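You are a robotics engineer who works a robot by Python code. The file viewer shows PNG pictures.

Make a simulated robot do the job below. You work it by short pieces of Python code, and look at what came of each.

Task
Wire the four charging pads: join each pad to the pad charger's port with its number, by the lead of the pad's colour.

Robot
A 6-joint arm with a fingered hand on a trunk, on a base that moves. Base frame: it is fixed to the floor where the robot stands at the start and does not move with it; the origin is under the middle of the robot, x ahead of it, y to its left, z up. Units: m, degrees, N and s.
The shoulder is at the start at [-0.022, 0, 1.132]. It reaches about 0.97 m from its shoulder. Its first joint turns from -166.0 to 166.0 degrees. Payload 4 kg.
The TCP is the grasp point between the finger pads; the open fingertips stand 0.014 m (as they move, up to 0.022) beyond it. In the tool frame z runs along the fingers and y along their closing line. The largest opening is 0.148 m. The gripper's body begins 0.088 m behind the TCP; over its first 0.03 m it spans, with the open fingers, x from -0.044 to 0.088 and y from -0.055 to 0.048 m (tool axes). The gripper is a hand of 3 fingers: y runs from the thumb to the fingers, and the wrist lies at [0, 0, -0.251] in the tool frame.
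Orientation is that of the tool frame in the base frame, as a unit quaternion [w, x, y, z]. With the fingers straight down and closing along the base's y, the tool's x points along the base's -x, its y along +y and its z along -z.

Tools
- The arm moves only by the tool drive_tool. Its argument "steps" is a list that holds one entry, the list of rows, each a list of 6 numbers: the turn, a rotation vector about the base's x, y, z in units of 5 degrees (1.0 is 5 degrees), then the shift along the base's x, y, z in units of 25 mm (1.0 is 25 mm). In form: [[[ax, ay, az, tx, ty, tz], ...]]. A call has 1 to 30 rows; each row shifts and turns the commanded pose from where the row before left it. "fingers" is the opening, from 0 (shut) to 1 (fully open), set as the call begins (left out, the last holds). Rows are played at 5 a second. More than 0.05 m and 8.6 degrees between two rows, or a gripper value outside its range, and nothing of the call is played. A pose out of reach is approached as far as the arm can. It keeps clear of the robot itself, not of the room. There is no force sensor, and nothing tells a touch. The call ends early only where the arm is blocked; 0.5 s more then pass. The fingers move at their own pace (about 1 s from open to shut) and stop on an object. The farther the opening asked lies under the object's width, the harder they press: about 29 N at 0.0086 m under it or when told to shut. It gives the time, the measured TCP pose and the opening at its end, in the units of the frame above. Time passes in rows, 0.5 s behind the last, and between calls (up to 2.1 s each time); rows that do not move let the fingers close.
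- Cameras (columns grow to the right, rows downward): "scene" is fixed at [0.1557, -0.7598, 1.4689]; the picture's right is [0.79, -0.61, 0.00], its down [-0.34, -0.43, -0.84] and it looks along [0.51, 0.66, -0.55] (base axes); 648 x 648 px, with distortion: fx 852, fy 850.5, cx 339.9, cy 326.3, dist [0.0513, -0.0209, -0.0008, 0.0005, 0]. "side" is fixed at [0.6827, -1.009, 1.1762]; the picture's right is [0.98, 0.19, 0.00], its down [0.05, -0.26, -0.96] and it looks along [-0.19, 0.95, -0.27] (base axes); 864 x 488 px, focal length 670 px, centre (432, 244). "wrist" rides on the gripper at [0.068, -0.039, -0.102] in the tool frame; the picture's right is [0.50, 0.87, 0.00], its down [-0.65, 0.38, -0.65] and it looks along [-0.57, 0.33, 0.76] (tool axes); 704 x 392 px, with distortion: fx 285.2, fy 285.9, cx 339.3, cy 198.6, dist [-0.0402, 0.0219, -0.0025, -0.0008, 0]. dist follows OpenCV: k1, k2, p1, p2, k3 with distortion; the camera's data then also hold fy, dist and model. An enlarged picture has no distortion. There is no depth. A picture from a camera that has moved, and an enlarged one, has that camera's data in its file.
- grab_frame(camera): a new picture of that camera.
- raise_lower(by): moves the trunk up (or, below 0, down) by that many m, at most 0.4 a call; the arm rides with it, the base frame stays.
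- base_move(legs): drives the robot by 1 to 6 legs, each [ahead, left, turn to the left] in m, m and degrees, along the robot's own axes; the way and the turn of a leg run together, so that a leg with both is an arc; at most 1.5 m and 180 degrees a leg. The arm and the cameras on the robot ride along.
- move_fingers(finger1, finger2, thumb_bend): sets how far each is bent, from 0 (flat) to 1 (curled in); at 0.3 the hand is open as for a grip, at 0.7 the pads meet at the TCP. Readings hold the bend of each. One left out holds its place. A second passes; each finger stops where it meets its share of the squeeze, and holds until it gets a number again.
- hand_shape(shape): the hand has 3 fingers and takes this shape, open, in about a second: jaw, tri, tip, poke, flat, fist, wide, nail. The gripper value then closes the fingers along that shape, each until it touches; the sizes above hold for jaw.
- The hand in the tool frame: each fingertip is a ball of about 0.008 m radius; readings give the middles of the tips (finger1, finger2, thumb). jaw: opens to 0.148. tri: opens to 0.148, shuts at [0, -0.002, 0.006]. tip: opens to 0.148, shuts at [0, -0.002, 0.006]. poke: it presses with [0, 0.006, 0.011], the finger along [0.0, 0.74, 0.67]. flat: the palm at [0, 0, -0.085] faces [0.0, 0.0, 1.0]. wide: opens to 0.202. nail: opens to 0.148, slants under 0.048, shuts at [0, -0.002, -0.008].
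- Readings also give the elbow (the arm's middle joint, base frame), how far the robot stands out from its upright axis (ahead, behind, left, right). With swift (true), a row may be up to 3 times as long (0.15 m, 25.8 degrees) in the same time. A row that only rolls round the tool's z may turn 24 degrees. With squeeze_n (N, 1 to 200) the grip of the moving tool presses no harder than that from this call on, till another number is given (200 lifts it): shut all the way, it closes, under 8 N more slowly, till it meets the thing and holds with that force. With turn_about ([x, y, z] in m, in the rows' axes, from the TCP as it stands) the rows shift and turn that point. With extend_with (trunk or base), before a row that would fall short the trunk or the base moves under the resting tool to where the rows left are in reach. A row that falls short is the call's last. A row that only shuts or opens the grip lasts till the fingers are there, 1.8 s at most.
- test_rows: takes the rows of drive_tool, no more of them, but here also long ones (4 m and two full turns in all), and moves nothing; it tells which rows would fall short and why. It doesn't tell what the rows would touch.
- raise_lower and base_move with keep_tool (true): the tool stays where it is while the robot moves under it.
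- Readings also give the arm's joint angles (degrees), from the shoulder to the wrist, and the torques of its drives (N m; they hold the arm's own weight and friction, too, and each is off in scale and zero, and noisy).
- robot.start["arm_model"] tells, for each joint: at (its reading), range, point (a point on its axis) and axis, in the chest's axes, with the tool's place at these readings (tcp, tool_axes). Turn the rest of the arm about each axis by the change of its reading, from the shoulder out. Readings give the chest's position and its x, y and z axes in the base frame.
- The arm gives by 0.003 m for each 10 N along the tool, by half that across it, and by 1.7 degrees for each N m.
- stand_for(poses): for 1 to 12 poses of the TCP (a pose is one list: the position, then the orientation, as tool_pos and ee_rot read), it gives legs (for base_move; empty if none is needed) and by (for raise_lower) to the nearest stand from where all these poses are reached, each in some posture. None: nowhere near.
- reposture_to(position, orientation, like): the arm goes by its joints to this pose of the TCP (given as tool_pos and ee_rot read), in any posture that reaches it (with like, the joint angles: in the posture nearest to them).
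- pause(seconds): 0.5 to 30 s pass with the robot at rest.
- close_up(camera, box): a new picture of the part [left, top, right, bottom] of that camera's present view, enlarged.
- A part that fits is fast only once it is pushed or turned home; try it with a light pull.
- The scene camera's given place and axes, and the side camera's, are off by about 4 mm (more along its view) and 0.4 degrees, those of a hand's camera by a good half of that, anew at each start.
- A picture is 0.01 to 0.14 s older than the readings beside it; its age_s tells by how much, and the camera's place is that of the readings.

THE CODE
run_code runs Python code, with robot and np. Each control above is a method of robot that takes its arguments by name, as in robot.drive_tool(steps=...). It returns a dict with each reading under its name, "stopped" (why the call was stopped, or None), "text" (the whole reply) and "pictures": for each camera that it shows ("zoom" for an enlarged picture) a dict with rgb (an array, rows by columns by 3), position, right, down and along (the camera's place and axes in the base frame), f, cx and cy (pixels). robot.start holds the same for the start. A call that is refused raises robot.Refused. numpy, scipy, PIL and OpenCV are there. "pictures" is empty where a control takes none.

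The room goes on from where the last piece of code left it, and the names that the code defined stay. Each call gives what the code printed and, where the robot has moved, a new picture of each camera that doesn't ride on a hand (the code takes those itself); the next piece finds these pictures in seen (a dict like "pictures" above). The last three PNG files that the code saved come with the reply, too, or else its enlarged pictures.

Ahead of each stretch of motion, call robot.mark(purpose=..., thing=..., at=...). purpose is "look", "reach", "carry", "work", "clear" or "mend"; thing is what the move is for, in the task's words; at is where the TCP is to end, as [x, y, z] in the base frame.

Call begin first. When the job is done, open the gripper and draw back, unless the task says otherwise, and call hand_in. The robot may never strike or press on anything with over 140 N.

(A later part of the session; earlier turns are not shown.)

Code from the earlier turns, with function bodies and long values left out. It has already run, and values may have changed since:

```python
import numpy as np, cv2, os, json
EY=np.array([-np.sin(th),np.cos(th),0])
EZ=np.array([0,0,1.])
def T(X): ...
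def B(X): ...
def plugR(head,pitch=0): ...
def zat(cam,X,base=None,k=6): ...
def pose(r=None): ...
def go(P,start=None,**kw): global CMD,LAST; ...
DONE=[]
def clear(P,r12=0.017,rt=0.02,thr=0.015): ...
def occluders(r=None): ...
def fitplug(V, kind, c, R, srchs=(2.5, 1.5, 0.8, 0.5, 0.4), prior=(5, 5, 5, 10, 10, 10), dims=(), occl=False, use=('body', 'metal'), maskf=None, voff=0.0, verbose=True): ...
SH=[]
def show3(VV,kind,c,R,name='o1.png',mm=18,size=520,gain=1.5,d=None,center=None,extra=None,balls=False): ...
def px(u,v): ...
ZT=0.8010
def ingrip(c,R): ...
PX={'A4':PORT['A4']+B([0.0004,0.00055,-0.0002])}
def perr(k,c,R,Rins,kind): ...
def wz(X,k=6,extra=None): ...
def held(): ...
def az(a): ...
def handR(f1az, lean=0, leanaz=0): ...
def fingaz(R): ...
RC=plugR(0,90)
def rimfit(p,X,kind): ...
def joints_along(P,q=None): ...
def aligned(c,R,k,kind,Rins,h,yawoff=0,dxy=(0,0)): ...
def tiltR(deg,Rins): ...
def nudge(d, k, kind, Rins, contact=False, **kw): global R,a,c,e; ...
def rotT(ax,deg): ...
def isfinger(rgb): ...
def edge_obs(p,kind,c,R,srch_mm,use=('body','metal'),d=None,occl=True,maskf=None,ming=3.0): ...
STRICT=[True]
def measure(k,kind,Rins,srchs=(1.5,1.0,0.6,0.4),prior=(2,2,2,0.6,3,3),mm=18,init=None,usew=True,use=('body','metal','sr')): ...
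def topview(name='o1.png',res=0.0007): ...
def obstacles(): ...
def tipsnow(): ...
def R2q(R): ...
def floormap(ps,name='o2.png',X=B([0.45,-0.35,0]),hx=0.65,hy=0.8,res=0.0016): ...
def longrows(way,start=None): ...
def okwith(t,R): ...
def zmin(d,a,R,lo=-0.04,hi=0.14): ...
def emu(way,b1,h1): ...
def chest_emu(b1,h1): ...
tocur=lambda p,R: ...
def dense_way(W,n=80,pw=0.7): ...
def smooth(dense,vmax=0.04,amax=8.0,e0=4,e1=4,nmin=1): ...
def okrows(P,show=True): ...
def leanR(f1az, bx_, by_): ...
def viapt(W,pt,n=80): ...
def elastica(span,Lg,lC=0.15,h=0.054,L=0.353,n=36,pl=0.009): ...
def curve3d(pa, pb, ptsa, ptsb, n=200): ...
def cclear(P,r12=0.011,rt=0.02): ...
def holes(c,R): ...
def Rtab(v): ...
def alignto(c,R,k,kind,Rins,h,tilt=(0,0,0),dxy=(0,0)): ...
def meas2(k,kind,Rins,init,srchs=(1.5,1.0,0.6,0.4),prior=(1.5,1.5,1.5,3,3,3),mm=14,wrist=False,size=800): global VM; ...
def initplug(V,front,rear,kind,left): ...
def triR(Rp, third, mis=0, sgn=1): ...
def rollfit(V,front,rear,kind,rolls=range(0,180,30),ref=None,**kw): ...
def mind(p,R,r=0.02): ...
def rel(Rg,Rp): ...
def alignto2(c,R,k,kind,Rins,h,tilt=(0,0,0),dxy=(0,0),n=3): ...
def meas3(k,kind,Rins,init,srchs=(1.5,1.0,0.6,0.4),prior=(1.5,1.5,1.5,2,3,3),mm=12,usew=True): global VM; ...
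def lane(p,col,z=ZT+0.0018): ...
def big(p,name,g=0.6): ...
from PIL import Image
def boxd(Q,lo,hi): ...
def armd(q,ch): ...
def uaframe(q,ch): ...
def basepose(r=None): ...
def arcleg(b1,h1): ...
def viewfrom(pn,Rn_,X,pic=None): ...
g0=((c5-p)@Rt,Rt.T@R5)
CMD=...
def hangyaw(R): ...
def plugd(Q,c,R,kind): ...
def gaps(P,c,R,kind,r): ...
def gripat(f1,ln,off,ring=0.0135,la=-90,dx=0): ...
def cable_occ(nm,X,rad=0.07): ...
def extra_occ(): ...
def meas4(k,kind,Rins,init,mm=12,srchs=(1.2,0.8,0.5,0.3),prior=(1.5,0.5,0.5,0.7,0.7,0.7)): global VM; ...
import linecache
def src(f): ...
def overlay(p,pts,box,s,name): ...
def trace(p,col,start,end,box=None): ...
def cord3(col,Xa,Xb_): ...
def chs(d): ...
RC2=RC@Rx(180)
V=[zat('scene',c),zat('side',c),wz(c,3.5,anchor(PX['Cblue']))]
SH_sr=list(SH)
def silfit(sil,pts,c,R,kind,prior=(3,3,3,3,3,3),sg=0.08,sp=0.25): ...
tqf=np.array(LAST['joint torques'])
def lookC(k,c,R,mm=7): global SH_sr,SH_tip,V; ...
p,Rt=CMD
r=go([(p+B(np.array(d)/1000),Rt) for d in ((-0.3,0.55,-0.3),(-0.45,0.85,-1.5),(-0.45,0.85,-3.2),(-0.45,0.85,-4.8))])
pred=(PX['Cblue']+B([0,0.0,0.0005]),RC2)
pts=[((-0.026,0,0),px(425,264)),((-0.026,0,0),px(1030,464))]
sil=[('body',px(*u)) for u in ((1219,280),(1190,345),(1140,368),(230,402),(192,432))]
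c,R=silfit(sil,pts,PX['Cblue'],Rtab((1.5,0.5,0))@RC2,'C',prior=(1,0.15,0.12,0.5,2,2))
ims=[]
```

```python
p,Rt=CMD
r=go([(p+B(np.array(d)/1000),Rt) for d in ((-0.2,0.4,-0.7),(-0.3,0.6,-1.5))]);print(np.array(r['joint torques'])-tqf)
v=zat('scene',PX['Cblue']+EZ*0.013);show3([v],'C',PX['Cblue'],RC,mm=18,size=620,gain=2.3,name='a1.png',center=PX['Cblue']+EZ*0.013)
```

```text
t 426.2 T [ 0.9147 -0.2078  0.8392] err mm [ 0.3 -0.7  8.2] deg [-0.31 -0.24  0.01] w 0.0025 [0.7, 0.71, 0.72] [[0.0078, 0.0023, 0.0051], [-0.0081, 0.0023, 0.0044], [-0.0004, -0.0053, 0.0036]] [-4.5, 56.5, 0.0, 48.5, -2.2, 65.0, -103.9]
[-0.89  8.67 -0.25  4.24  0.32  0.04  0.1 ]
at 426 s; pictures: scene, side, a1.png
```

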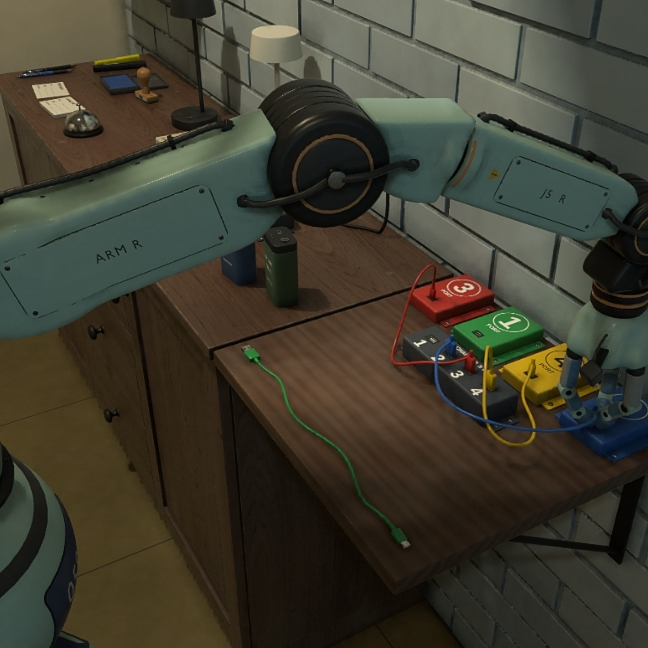

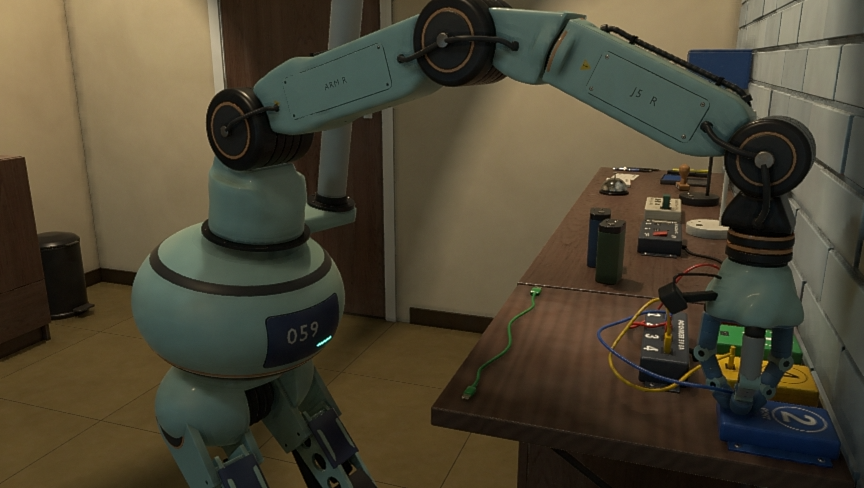

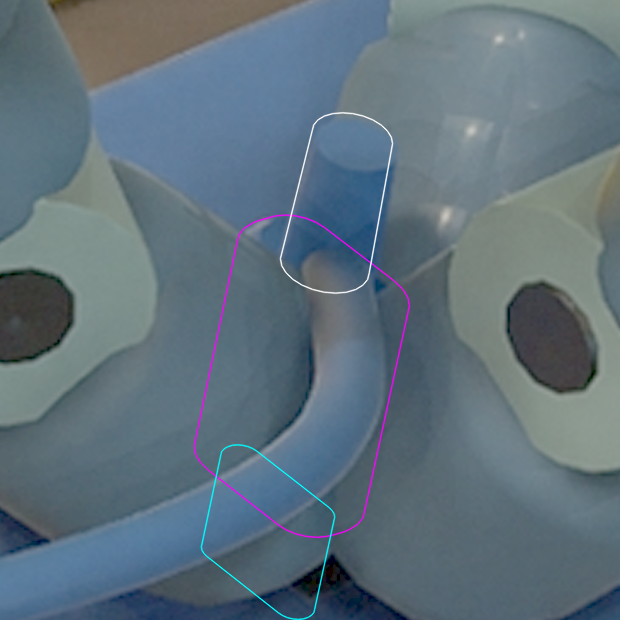

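```python
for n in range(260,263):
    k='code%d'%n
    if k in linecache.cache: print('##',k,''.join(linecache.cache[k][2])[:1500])
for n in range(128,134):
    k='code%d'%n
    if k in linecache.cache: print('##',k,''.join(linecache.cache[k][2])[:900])
cG0=B([0.634,0.156,ZT+0.0038]);VG=[zat('scene',cG0),zat('side',cG0)]
STRICT[0]=False
cG,RG,d,VV=fitplug(VG,'A',cG0,plugR(90),srchs=(2.5,1.5,0.8,0.5),prior=(5,5,1,2,2,20),voff=1.0);STRICT[0]=True
show3(VV,'A',cG,RG,mm=28,size=700,gain=1.9,name='a1.png',center=cG-RG[:,0]*0.01)
```

```text
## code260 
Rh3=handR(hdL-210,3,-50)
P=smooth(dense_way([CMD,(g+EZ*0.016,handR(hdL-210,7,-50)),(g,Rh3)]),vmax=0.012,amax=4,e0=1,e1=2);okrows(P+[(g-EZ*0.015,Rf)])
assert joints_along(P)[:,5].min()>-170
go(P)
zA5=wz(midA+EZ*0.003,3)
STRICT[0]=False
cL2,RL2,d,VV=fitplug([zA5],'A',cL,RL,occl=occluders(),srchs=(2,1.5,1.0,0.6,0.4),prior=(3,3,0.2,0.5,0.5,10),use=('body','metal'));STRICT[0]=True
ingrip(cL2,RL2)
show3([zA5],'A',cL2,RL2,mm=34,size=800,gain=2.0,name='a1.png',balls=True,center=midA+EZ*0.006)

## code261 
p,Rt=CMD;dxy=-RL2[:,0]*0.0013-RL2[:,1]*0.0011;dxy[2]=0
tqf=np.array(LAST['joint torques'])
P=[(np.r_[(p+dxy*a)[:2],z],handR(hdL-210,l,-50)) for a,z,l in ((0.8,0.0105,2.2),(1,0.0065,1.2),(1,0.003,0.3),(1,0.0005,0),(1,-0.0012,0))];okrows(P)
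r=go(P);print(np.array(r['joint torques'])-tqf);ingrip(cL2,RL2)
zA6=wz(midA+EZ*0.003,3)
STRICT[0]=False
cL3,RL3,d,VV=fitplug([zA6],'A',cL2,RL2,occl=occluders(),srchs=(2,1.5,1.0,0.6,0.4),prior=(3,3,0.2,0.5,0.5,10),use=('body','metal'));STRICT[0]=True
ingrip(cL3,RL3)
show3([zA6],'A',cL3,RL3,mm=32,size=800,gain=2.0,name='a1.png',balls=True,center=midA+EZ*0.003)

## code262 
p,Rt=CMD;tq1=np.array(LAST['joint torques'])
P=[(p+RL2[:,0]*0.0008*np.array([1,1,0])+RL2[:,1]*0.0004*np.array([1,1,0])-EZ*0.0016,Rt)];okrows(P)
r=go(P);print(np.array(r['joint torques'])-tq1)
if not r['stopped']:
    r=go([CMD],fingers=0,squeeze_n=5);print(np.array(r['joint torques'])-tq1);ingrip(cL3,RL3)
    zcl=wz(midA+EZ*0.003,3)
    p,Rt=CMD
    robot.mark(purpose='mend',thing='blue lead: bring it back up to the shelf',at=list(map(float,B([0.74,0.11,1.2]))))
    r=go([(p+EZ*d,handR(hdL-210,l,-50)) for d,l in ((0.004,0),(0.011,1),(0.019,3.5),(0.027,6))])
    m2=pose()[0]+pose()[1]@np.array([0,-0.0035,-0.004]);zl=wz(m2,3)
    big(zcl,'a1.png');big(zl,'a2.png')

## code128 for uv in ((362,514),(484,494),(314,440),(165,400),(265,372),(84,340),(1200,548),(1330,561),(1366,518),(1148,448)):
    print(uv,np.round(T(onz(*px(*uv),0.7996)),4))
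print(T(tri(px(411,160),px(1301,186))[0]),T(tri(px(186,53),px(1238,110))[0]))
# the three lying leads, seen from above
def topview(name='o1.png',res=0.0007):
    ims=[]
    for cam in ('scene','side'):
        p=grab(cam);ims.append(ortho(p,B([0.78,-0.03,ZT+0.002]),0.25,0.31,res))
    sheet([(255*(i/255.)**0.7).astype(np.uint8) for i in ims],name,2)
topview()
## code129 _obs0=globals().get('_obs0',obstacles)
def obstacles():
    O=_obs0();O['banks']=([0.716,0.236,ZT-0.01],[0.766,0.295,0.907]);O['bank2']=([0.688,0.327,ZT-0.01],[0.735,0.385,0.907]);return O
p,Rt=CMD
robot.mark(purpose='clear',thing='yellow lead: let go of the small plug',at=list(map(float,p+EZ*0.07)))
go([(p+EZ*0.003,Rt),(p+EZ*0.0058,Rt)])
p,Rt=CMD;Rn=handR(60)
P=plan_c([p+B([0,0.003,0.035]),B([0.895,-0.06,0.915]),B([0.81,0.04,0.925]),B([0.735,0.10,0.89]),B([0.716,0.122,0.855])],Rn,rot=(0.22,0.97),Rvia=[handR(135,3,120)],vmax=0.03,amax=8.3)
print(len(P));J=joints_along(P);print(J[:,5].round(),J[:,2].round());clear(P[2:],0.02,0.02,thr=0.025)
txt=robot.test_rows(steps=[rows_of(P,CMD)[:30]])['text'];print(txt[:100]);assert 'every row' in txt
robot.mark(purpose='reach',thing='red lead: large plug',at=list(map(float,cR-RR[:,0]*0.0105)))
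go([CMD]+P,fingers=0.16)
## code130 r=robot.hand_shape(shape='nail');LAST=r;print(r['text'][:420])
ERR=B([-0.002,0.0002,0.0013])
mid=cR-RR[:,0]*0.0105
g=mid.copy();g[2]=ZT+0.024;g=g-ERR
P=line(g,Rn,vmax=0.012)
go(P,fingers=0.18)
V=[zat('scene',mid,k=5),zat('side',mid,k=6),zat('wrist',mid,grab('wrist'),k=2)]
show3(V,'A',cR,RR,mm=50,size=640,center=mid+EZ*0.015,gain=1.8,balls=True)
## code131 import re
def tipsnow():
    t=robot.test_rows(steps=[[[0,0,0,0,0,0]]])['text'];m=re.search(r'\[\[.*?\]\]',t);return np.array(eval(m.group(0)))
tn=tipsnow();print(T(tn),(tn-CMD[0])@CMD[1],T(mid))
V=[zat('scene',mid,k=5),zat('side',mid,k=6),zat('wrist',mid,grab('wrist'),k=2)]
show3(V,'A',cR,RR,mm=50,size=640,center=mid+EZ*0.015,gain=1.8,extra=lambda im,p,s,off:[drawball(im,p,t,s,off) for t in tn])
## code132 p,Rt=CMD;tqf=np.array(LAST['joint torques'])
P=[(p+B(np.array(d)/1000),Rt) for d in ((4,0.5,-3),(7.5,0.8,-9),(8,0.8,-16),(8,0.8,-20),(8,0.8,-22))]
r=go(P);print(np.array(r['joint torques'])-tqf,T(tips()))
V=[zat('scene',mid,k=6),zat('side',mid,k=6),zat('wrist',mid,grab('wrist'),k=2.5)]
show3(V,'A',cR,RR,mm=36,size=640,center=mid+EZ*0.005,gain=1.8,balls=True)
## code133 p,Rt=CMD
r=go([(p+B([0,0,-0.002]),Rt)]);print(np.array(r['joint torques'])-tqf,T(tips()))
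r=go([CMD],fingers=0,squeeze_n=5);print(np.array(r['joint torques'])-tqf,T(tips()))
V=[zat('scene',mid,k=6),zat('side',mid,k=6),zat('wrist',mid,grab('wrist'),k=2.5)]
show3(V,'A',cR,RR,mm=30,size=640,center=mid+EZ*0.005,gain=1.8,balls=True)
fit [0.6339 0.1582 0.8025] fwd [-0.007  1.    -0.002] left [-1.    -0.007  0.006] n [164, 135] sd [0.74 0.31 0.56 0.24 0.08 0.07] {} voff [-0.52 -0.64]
at 426 s; pictures: a1.png
```

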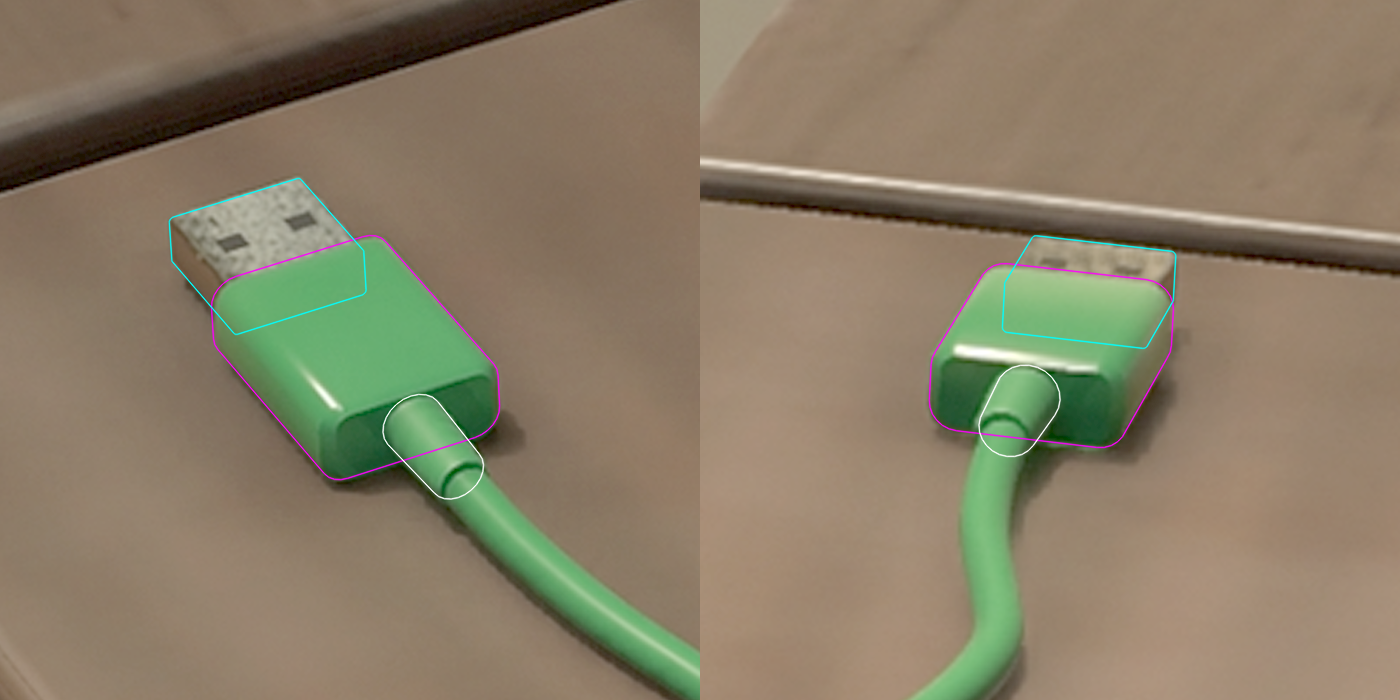

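```python
p,Rt=CMD
midG=cG-RG[:,0]*0.0105;hdG=np.degrees(np.arctan2(*T(RG[:,0])[[1,0]]));Rn=handR(hdG+150)
P0=[(p+B([0,0.0,0.004]),Rt),(p+B([0,0.0,0.0078]),Rt)];p1=P0[-1][0]
W=[(p1+EZ*0.003,Rt),(p1+B([0.0,0.0,0.034]),handR(151,1,0)),(B([0.885,-0.175,0.945]),handR(168,0,0)),(B([0.77,-0.02,0.965]),handR(205,0,0)),(B([0.66,0.115,0.925]),handR(234,0,0)),(B([0.639,0.143,0.895]),Rn)]
P=smooth(dense_way(W,120),vmax=0.04,amax=8.4,e0=3,e1=3);okrows(P);cclear(P,0.021,0.021);clear(P[3:],0.021,0.021,thr=0.03);clear(P[-1:],0.082,0.082,thr=0.04)
robot.mark(purpose='clear',thing='blue lead: let go of the small plug',at=list(map(float,p+EZ*0.05)))
r=go(P0);print(np.array(r['joint torques'])-tqf)
DONE.append('Cblue')
r=go([(p1,Rt),(p1+EZ*0.001,Rt),(p1+EZ*0.003,Rt)],fingers=0.18);print(np.array(r['joint torques'])-tqf)
robot.mark(purpose='reach',thing='green lead: large plug',at=list(map(float,midG)))
go(P)
VA=[zat('scene',PX['Cblue']+EZ*0.01),zat('side',PX['Cblue']+EZ*0.01)];show3(VA,'C',PX['Cblue'],RC,mm=20,size=700,gain=2.0,name='a2.png',center=PX['Cblue']+EZ*0.012)
```

```text
17 joints min [ -44.   16.   44.  -11.   37. -146.    0.] max [  -4.   56.  118.   -1.   73. -104.    0.] step 8.0 every row is in reach
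cords: {'yellow': (np.float64(41.1), 'f1tip', 0), 'red': (np.float64(102.8), 'f2tip', 7)}
clear: {}
clear: {}
t 426.9 T [ 0.9143 -0.2073  0.8401] err mm [-0.1 -0.3  1.3] deg [-0.22 -0.    0.01] w 0.0023 [0.7, 0.7, 0.72] [[0.0083, 0.0027, 0.0054], [-0.0081, 0.0023, 0.0044], [-0.0004, -0.0053, 0.0036]] [-4.5, 56.2, 0.0, 48.8, -2.2, 65.2, -103.9]
[-0.34  1.59 -0.32  0.94 -0.02  0.36  0.06]
t 428.3 T [ 0.9138 -0.2083  0.8417] err mm [-0.6 -1.3 -0.1] deg [-0.33 -0.01  0.01] w 0.0263 [0.63, 0.63, 0.63] [[0.0183, 0.0109, 0.0051], [-0.0184, 0.0111, 0.0063], [0.0011, -0.0219, 0.0059]] [-4.5, 56.1, 0.0, 48.7, -2.3, 65.4, -103.8]
[-0.05  0.71  0.07 -0.39  0.09  0.13  0.04]
t 432.2 T [0.6393 0.1426 0.8963] err mm [ 0.3 -0.4  1.3] deg [ 0.01 -0.16  0.31] w 0.0262 [0.63, 0.63, 0.63] [[0.0183, 0.0109, 0.0051], [-0.0184, 0.0111, 0.0063], [0.0011, -0.0219, 0.0059]] [-44.4, 18.6, 0.0, 118.0, -11.3, 36.9, -145.6]
at 432 s; pictures: scene, side, a2.png
```

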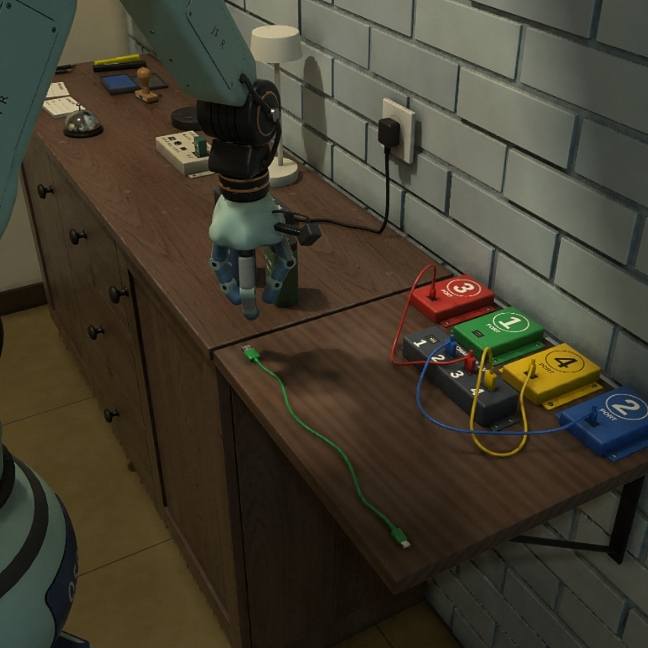

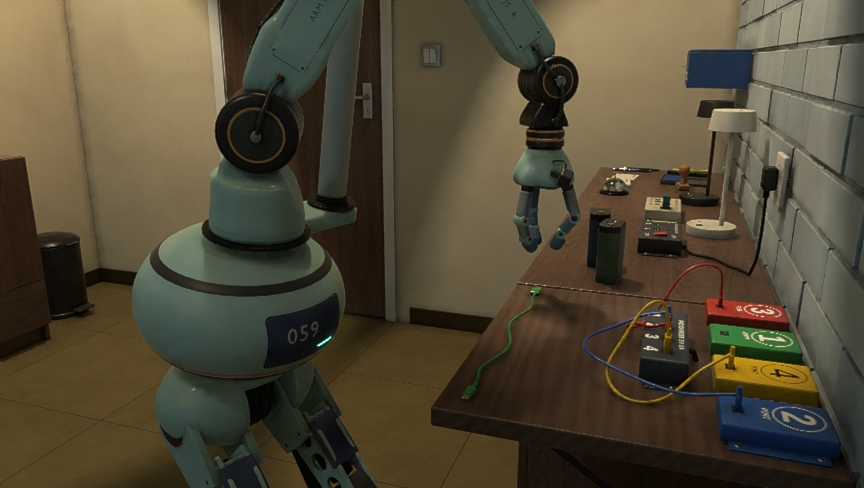

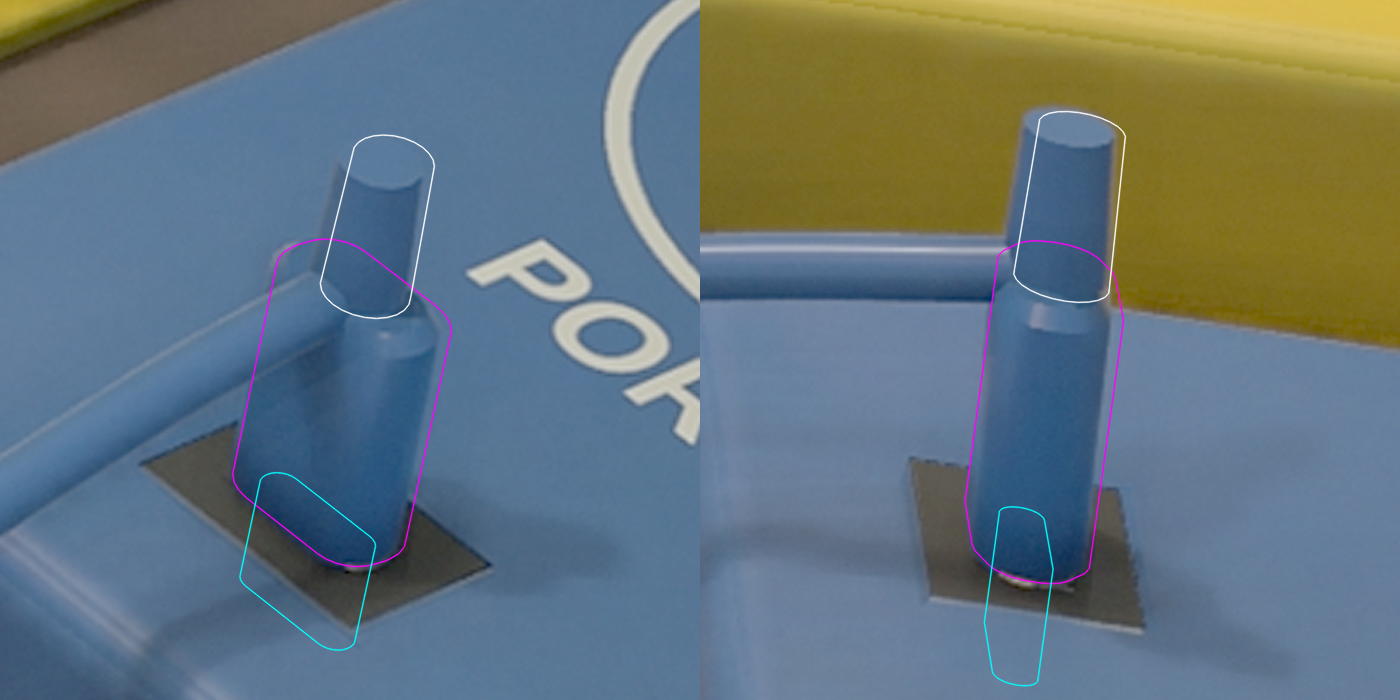

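```python
def checkplugs(keys,name='a1.png',mm=7):
    rows=[[],[]]
    STRICT[0]=False
    for k in keys:
        kind='A' if k[0]=='A' else 'C'
        V=[zat('scene',PX[k]+EZ*0.01),zat('side',PX[k]+EZ*0.01)]
        c_,R_,d,VV=fitplug(V,kind,PX[k],RC,srchs=(1.0,0.6,0.4,0.3),prior=(1.5,0.3,0.3,1,2,2),use=('body','sr'),verbose=False)
        print(k,end=' ');perr(k,c_,R_,RC,kind)
        for i in (0,1):
            show3([V[i]],None,c_,R_,mm=mm,size=460,gain=2.4,name='tmp.png',center=PX[k]+EZ*0.001);rows[i].append(np.array(Image.open('tmp.png')))
    STRICT[0]=True
    import os;os.remove('tmp.png')
    Image.fromarray(np.concatenate([np.concatenate(r,1) for r in rows],0)).save(name)
checkplugs(['Cblue','Cyel','Cred'])
checkplugs(['A2','A3','A4'],'a2.png',10)
```

```text
Cblue tip minus port mm [ 0.1   0.18 -7.  ] turn off deg [-0.3 -1.3 -3.9]
Cyel tip minus port mm [-0.04 -0.25 -6.85] turn off deg [ 0.6  0.  -4.9]
Cred tip minus port mm [ 0.06 -0.63 -7.06] turn off deg [-0.  -0.7  0.4]
A2 tip minus port mm [  0.77   0.68 -11.93] turn off deg [ 1.3 -1.5  0. ]
A3 tip minus port mm [  0.52   0.27 -11.85] turn off deg [ 0.7 -1.1  0.8]
A4 tip minus port mm [ -0.08  -0.21 -11.68] turn off deg [-0.5 -0.1  1.1]
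at 432 s; pictures: a1.png, a2.png
```

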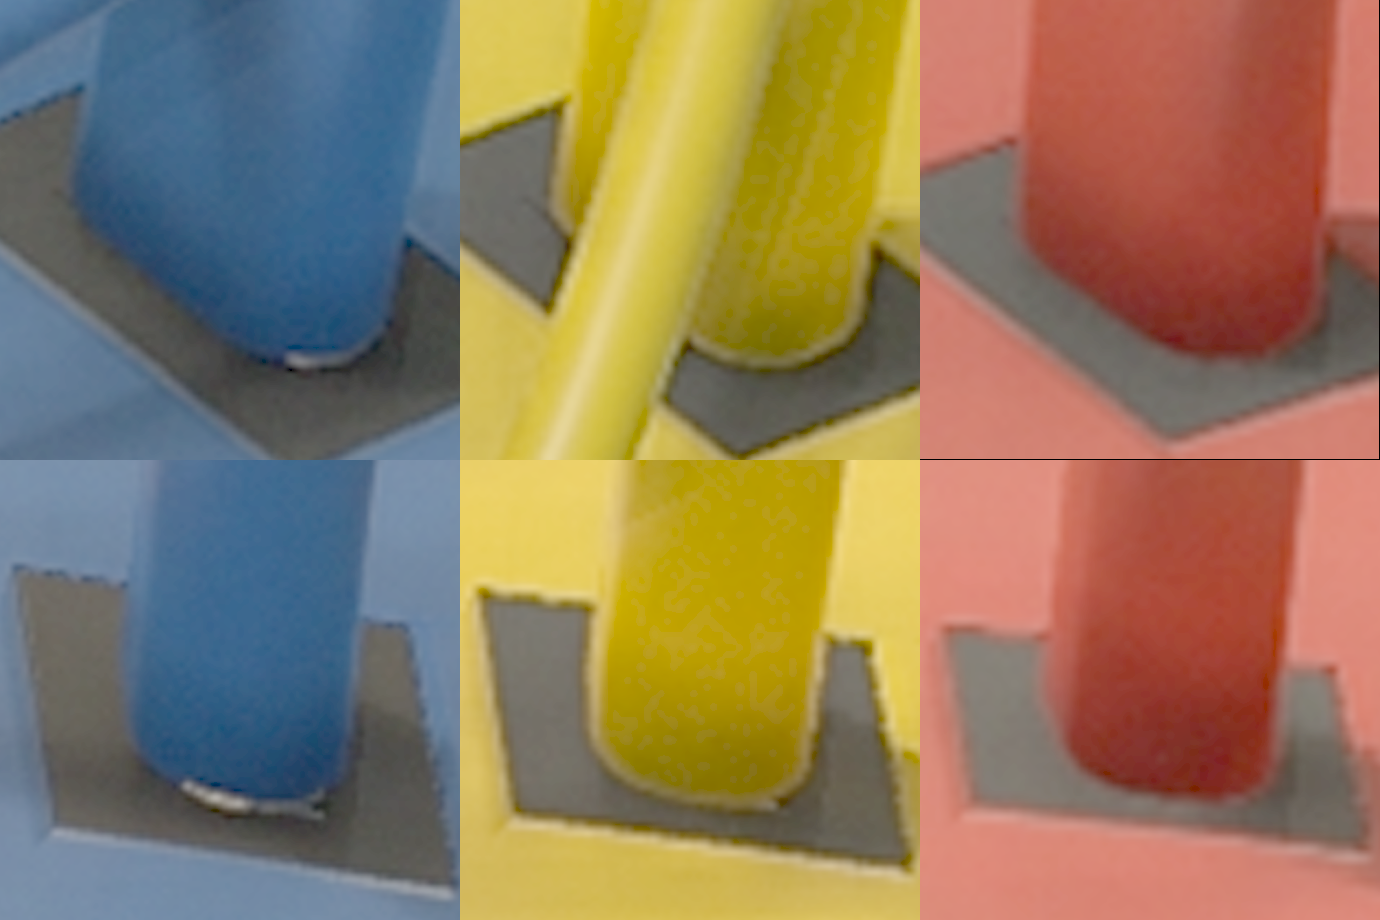

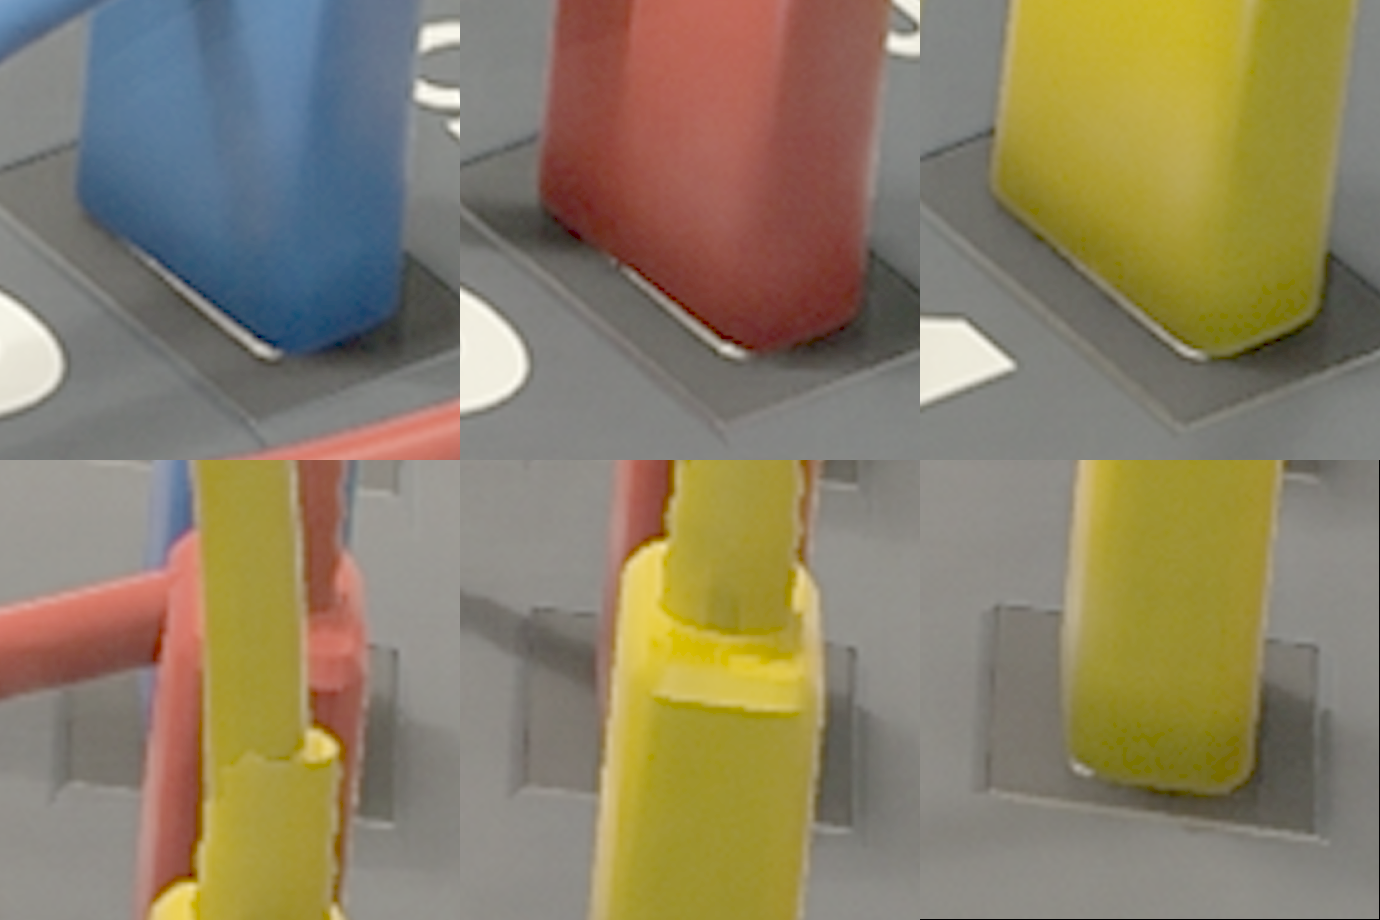

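```python
r=robot.hand_shape(shape='nail');LAST=r
ERR=np.array([0.0003,-0.0003,0.0005])
gG=midG-Rn@np.array([0,-0.0030,0])-ERR;gG[2]=ZT+0.0
P=smooth(dense_way([CMD,(gG+B([0.001,-0.002,0.055]),Rn),(gG+EZ*0.019,Rn)]),vmax=0.012,e0=3,e1=4);okrows(P)
go(P,fingers=0.19)
tn=tipsnow();print(((tn-pose()[0])@pose()[1]*1000).round(1))
V=[wz(midG,3),zat('scene',midG),zat('side',midG)]
STRICT[0]=False
cG2,RG2,d,VV=fitplug(V,'A',cG,RG,occl=occluders(),srchs=(2,1.5,1.0,0.6,0.4),prior=(3,3,1.0,1,1,5),use=('body','metal','sr'),voff=1.5);ingrip(cG2,RG2);STRICT[0]=True
show3(VV,'A',cG2,RG2,mm=40,size=620,gain=1.9,name='a1.png',balls=True,center=midG+EZ*0.012)
```

```text
10 joints min [ -44.   19.  118.  -15.   26. -146.    0.] max [ -44.   28.  120.  -11.   37. -141.    0.] step 2.0 every row is in reach
t 435.8 T [0.631  0.1472 0.8188] err mm [ 0.4 -0.7  0.2] deg [ 0.1  -0.24  0.14] w 0.03 [0.68, 0.68, 0.54] [[0.0182, 0.0111, -0.0087], [-0.0192, 0.0109, -0.0079], [-0.0003, -0.0242, -0.0078]] [-44.2, 27.8, 0.0, 120.1, -15.5, 25.8, -140.9]
[[ 18.8  11.1  -9.3]
 [-17.6  11.   -8.2]
 [ -0.1 -23.6  -8.1]]
fit [0.6338 0.1562 0.8032] fwd [-0.005  1.    -0.001] left [-1.    -0.005 -0.004] n [225, 81, 144] sd [0.07 0.04 0.11 0.21 0.06 0.04] {} voff [-0.63 -0.35 -0.07 -0.54]
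balls in plug frame (fwd,left,up) mm [[-27.3, 13.8, 24.3], [10.1, 13.8, 23.5], [-8.6, -21.4, 23.4]] tool z in plug [ 0.002 -0.    -1.   ] tool x [-1.    -0.005 -0.002]
at 436 s; pictures: scene, side, a1.png
```

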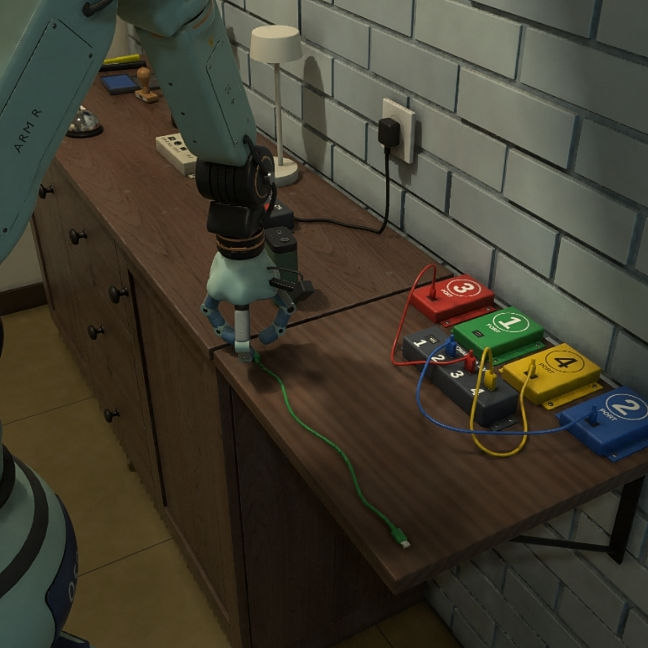

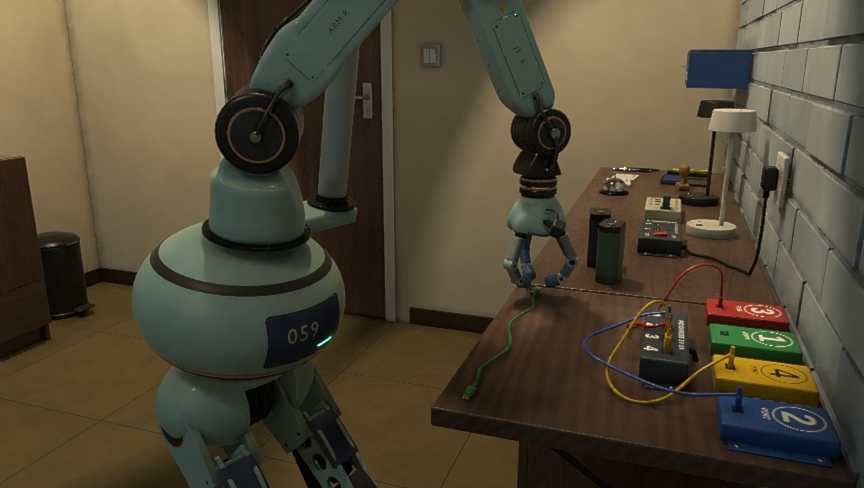

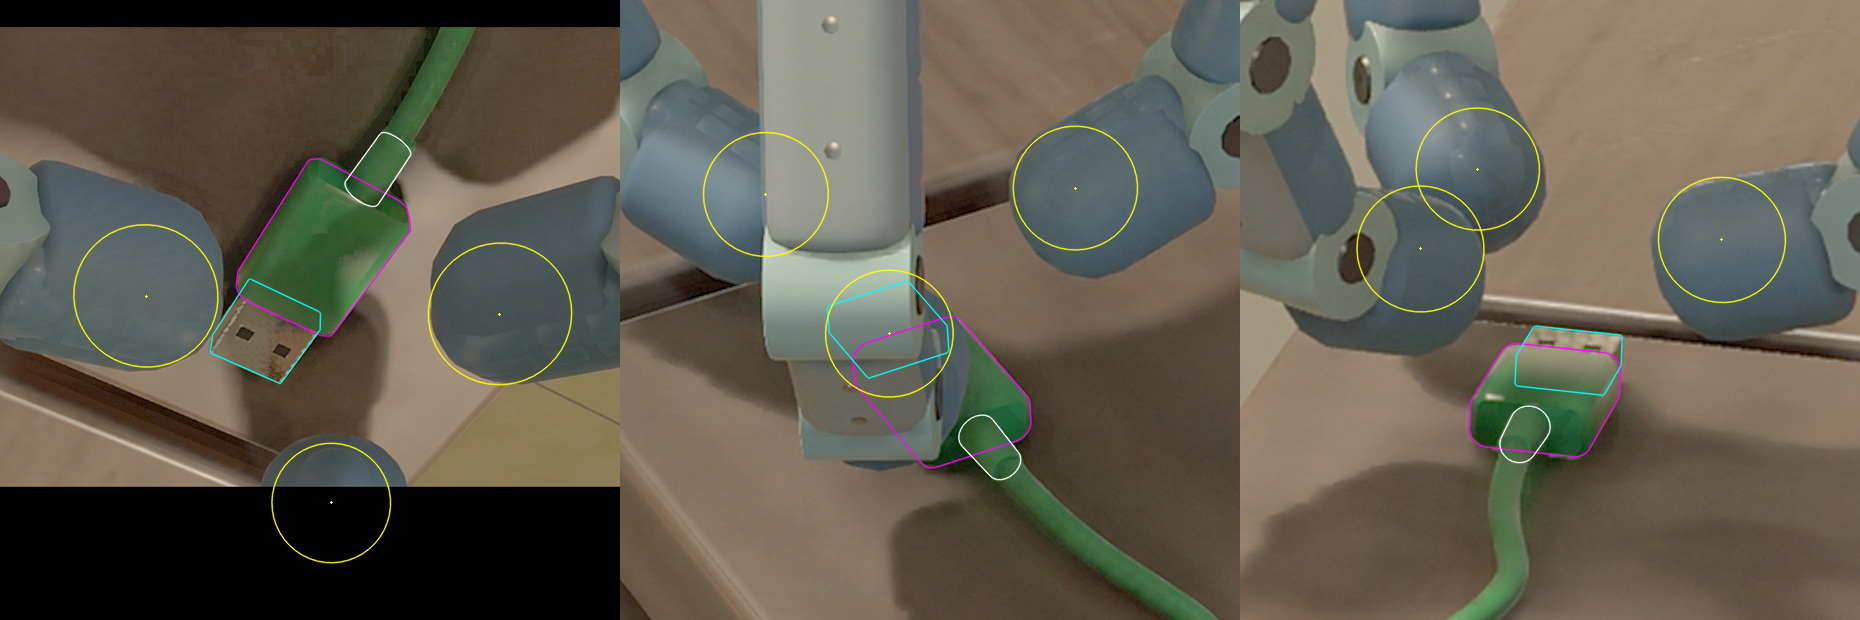

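```python
p,Rt=CMD;dxy=-RG2[:,0]*0.0019+RG2[:,1]*0.0003;dxy[2]=0
tqf=np.array(LAST['joint torques'])
P=[(p+dxy*a-EZ*d/1000,Rt) for a,d in ((0.8,4),(1,9.5),(1,14),(1,17),(1,19))]
r=go(P);print(np.array(r['joint torques'])-tqf)
V=[wz(midG,3),zat('scene',midG),zat('side',midG)]
STRICT[0]=False
cG3,RG3,d,VV=fitplug(V,'A',cG2,RG2,occl=occluders(),srchs=(2,1.5,1.0,0.6,0.4),prior=(3,3,1.0,1,1,5),use=('body','metal','sr'),voff=1.5);ingrip(cG3,RG3);STRICT[0]=True
show3(VV,'A',cG3,RG3,mm=32,size=620,gain=1.9,name='a1.png',balls=True,center=midG+EZ*0.004)
```

```text
t 437.2 T [0.6302 0.1455 0.7998] err mm [-0.1 -0.4  0.2] deg [ 0.1  -0.24  0.14] w 0.0282 [0.68, 0.67, 0.56] [[0.0187, 0.0098, -0.0082], [-0.0192, 0.0109, -0.0079], [0.0002, -0.022, -0.0081]] [-43.7, 30.2, 0.0, 120.1, -16.9, 23.3, -139.8]
[-0.58  0.12 -0.01  0.35  0.06  0.09 -0.03]
fit [0.6331 0.157  0.8028] fwd [-0.002  1.     0.   ] left [-1.    -0.002 -0.016] n [205, 44, 112] sd [0.08 0.04 0.11 0.24 0.07 0.06] {} voff [ 0.51 -0.46  0.51 -0.58]
balls in plug frame (fwd,left,up) mm [[-30.3, 12.4, 5.4], [7.6, 13.8, 5.1], [-11.5, -19.2, 4.9]] tool z in plug [ 0.001  0.012 -1.   ] tool x [-1.    -0.007 -0.002]
at 437 s; pictures: scene, side, a1.png
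```

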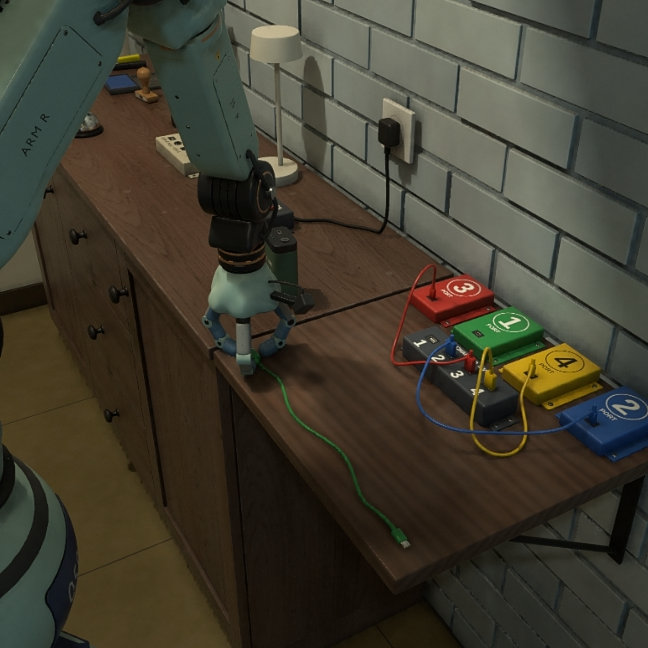

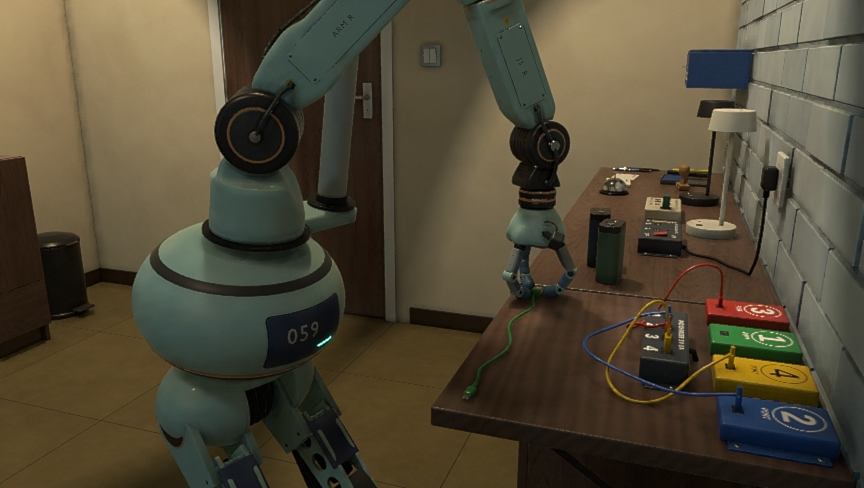

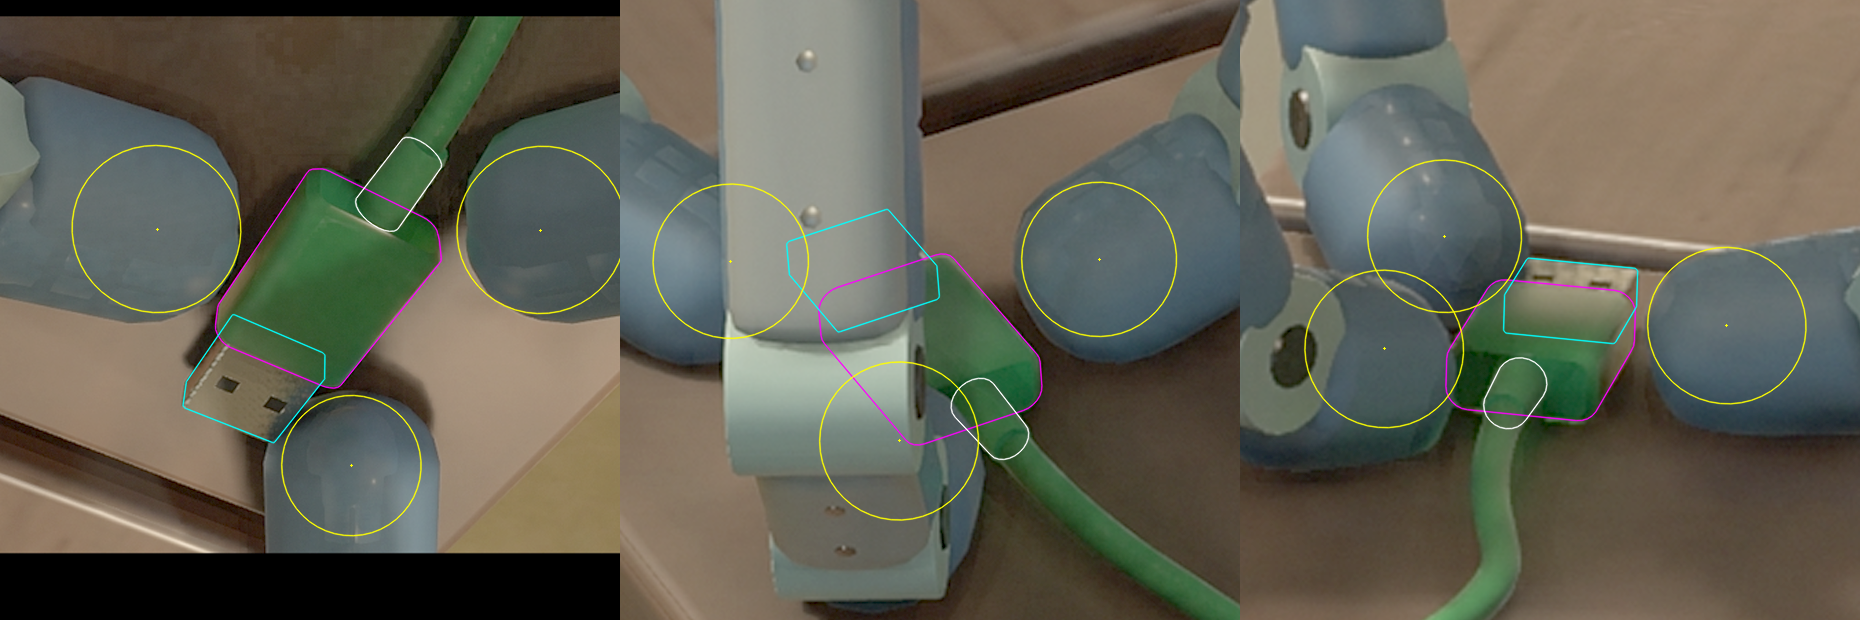

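```python
p,Rt=CMD
r=go([(p+EY*0.0005-EZ*0.0018,Rt)]);print(np.array(r['joint torques'])-tqf)
```

```text
t 437.7 T [0.6304 0.1456 0.8   ] err mm [ 0.1 -0.9  2.2] deg [ 0.1  -0.24  0.14] w 0.0288 [0.68, 0.68, 0.56] [[0.0189, 0.0108, -0.009], [-0.0199, 0.0109, -0.0082], [0.0002, -0.022, -0.0081]] [-43.8, 30.3, 0.0, 120.2, -17.1, 23.2, -139.6]
[-0.63  1.72 -0.13  1.49  0.17  0.07 -0.01]
at 438 s; pictures: scene, side
```

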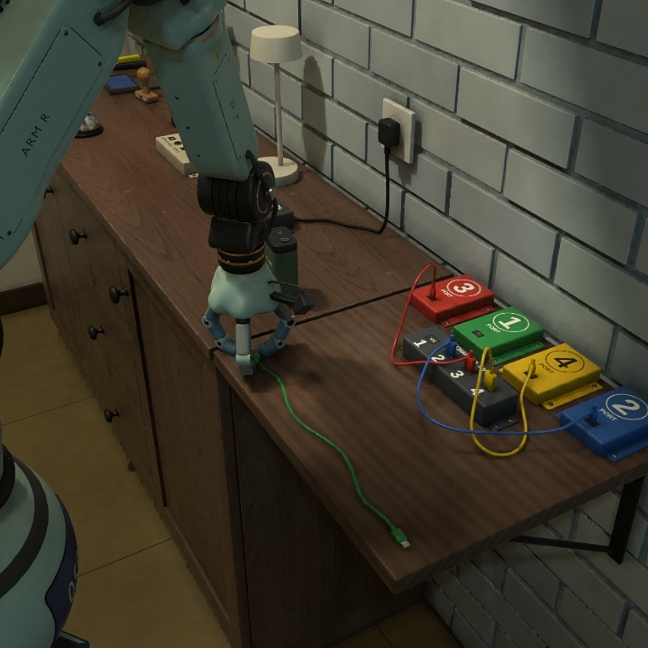

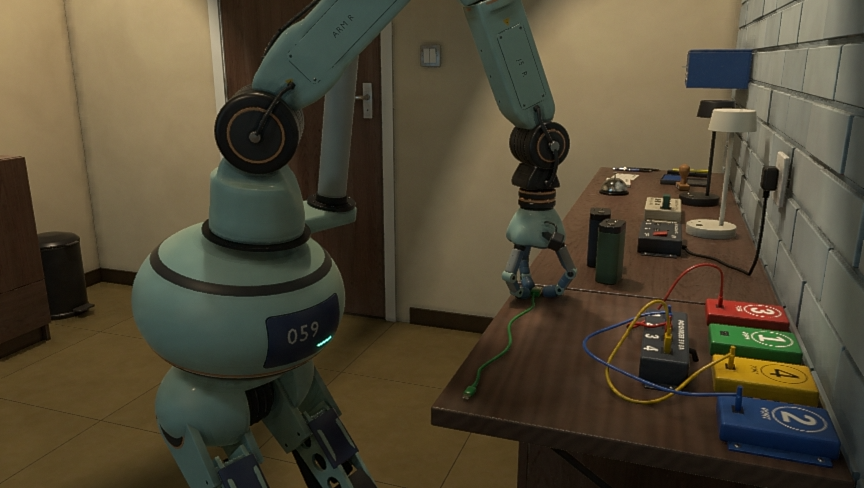

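```python
r=go([CMD],fingers=0,squeeze_n=5);print(np.array(r['joint torques'])-tqf);ingrip(cG3,RG3)
p,Rt=CMD
robot.mark(purpose='carry',thing='green lead: turn it end for end, large plug just past the near edge',at=list(map(float,B([0.697,-0.295,0.80]))))
r=go([(p+EZ*d,Rt) for d in (0.004,0.011,0.019,0.027)])
c0=cG3+EZ*0.026;V=[wz(c0-RG3[:,0]*0.008,3),zat('scene',c0),zat('side',c0)]
STRICT[0]=False
c4,R4,d,VV=fitplug(V,'A',c0,RG3,occl=occluders(),srchs=(2.5,1.5,1.0,0.6,0.4),prior=(3,3,3,8,8,8),use=('body','metal','sr'),voff=1.5);ingrip(c4,R4);STRICT[0]=True
show3(VV,'A',c4,R4,mm=32,size=620,gain=1.9,name='a1.png',balls=True,center=c4-R4[:,0]*0.012)
p,Rt=pose();print('face in tool',(c4-p)@Rt,'pin',(c4-R4[:,0]*0.021-p)@Rt,'old',g0)
```

```text
t 438.4 T [0.6304 0.1457 0.8002] err mm [ 0.1 -0.8  2.4] deg [ 0.11 -0.4   0.14] w 0.0205 [0.7, 0.7, 0.58] [[0.0159, 0.0085, -0.008], [-0.0151, 0.0088, -0.008], [0.0002, -0.0175, -0.0081]] [-43.8, 30.3, 0.0, 120.2, -17.0, 23.2, -139.6]
[ 0.    2.07 -0.27  1.01  0.1  -0.06 -0.09]
balls in plug frame (fwd,left,up) mm [[-27.3, 11.0, 5.5], [3.7, 11.5, 5.6], [-11.5, -14.9, 5.4]] tool z in plug [ 0.002  0.009 -1.   ] tool x [-1.    -0.007 -0.002]
t 439.6 T [0.6318 0.1464 0.8254] err mm [ 1.5 -0.1  0.6] deg [ 0.02 -0.32  0.14] w 0.0205 [0.71, 0.71, 0.58] [[0.0153, 0.0091, -0.0086], [-0.0145, 0.0087, -0.0085], [0.0002, -0.0174, -0.0085]] [-44.2, 26.8, 0.0, 120.3, -15.1, 26.5, -141.3]
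fit [0.6343 0.157  0.8289] fwd [ 0.033  0.999 -0.001] left [-0.999  0.033 -0.044] n [141, 55, 59] sd [0.08 0.05 0.11 0.28 0.08 0.07] {} voff [-0.81 -1.1  -0.19 -1.08]
balls in plug frame (fwd,left,up) mm [[-26.4, 10.3, 5.5], [3.4, 11.2, 5.5], [-10.2, -15.5, 4.4]] tool z in plug [ 0.001  0.038 -0.999] tool x [-0.999 -0.043 -0.003]
face in tool [-0.0106 -0.0026 -0.0035] pin [ 0.0104 -0.0017 -0.0035] old (array([-0.011 , -0.0035, -0.0043]), array([[-0.9972, -0.0188,  0.0724],
       [-0.0219,  0.9989, -0.0421],
       [-0.0716, -0.0435, -0.9965]]))
at 440 s; pictures: scene, side, a1.png
```

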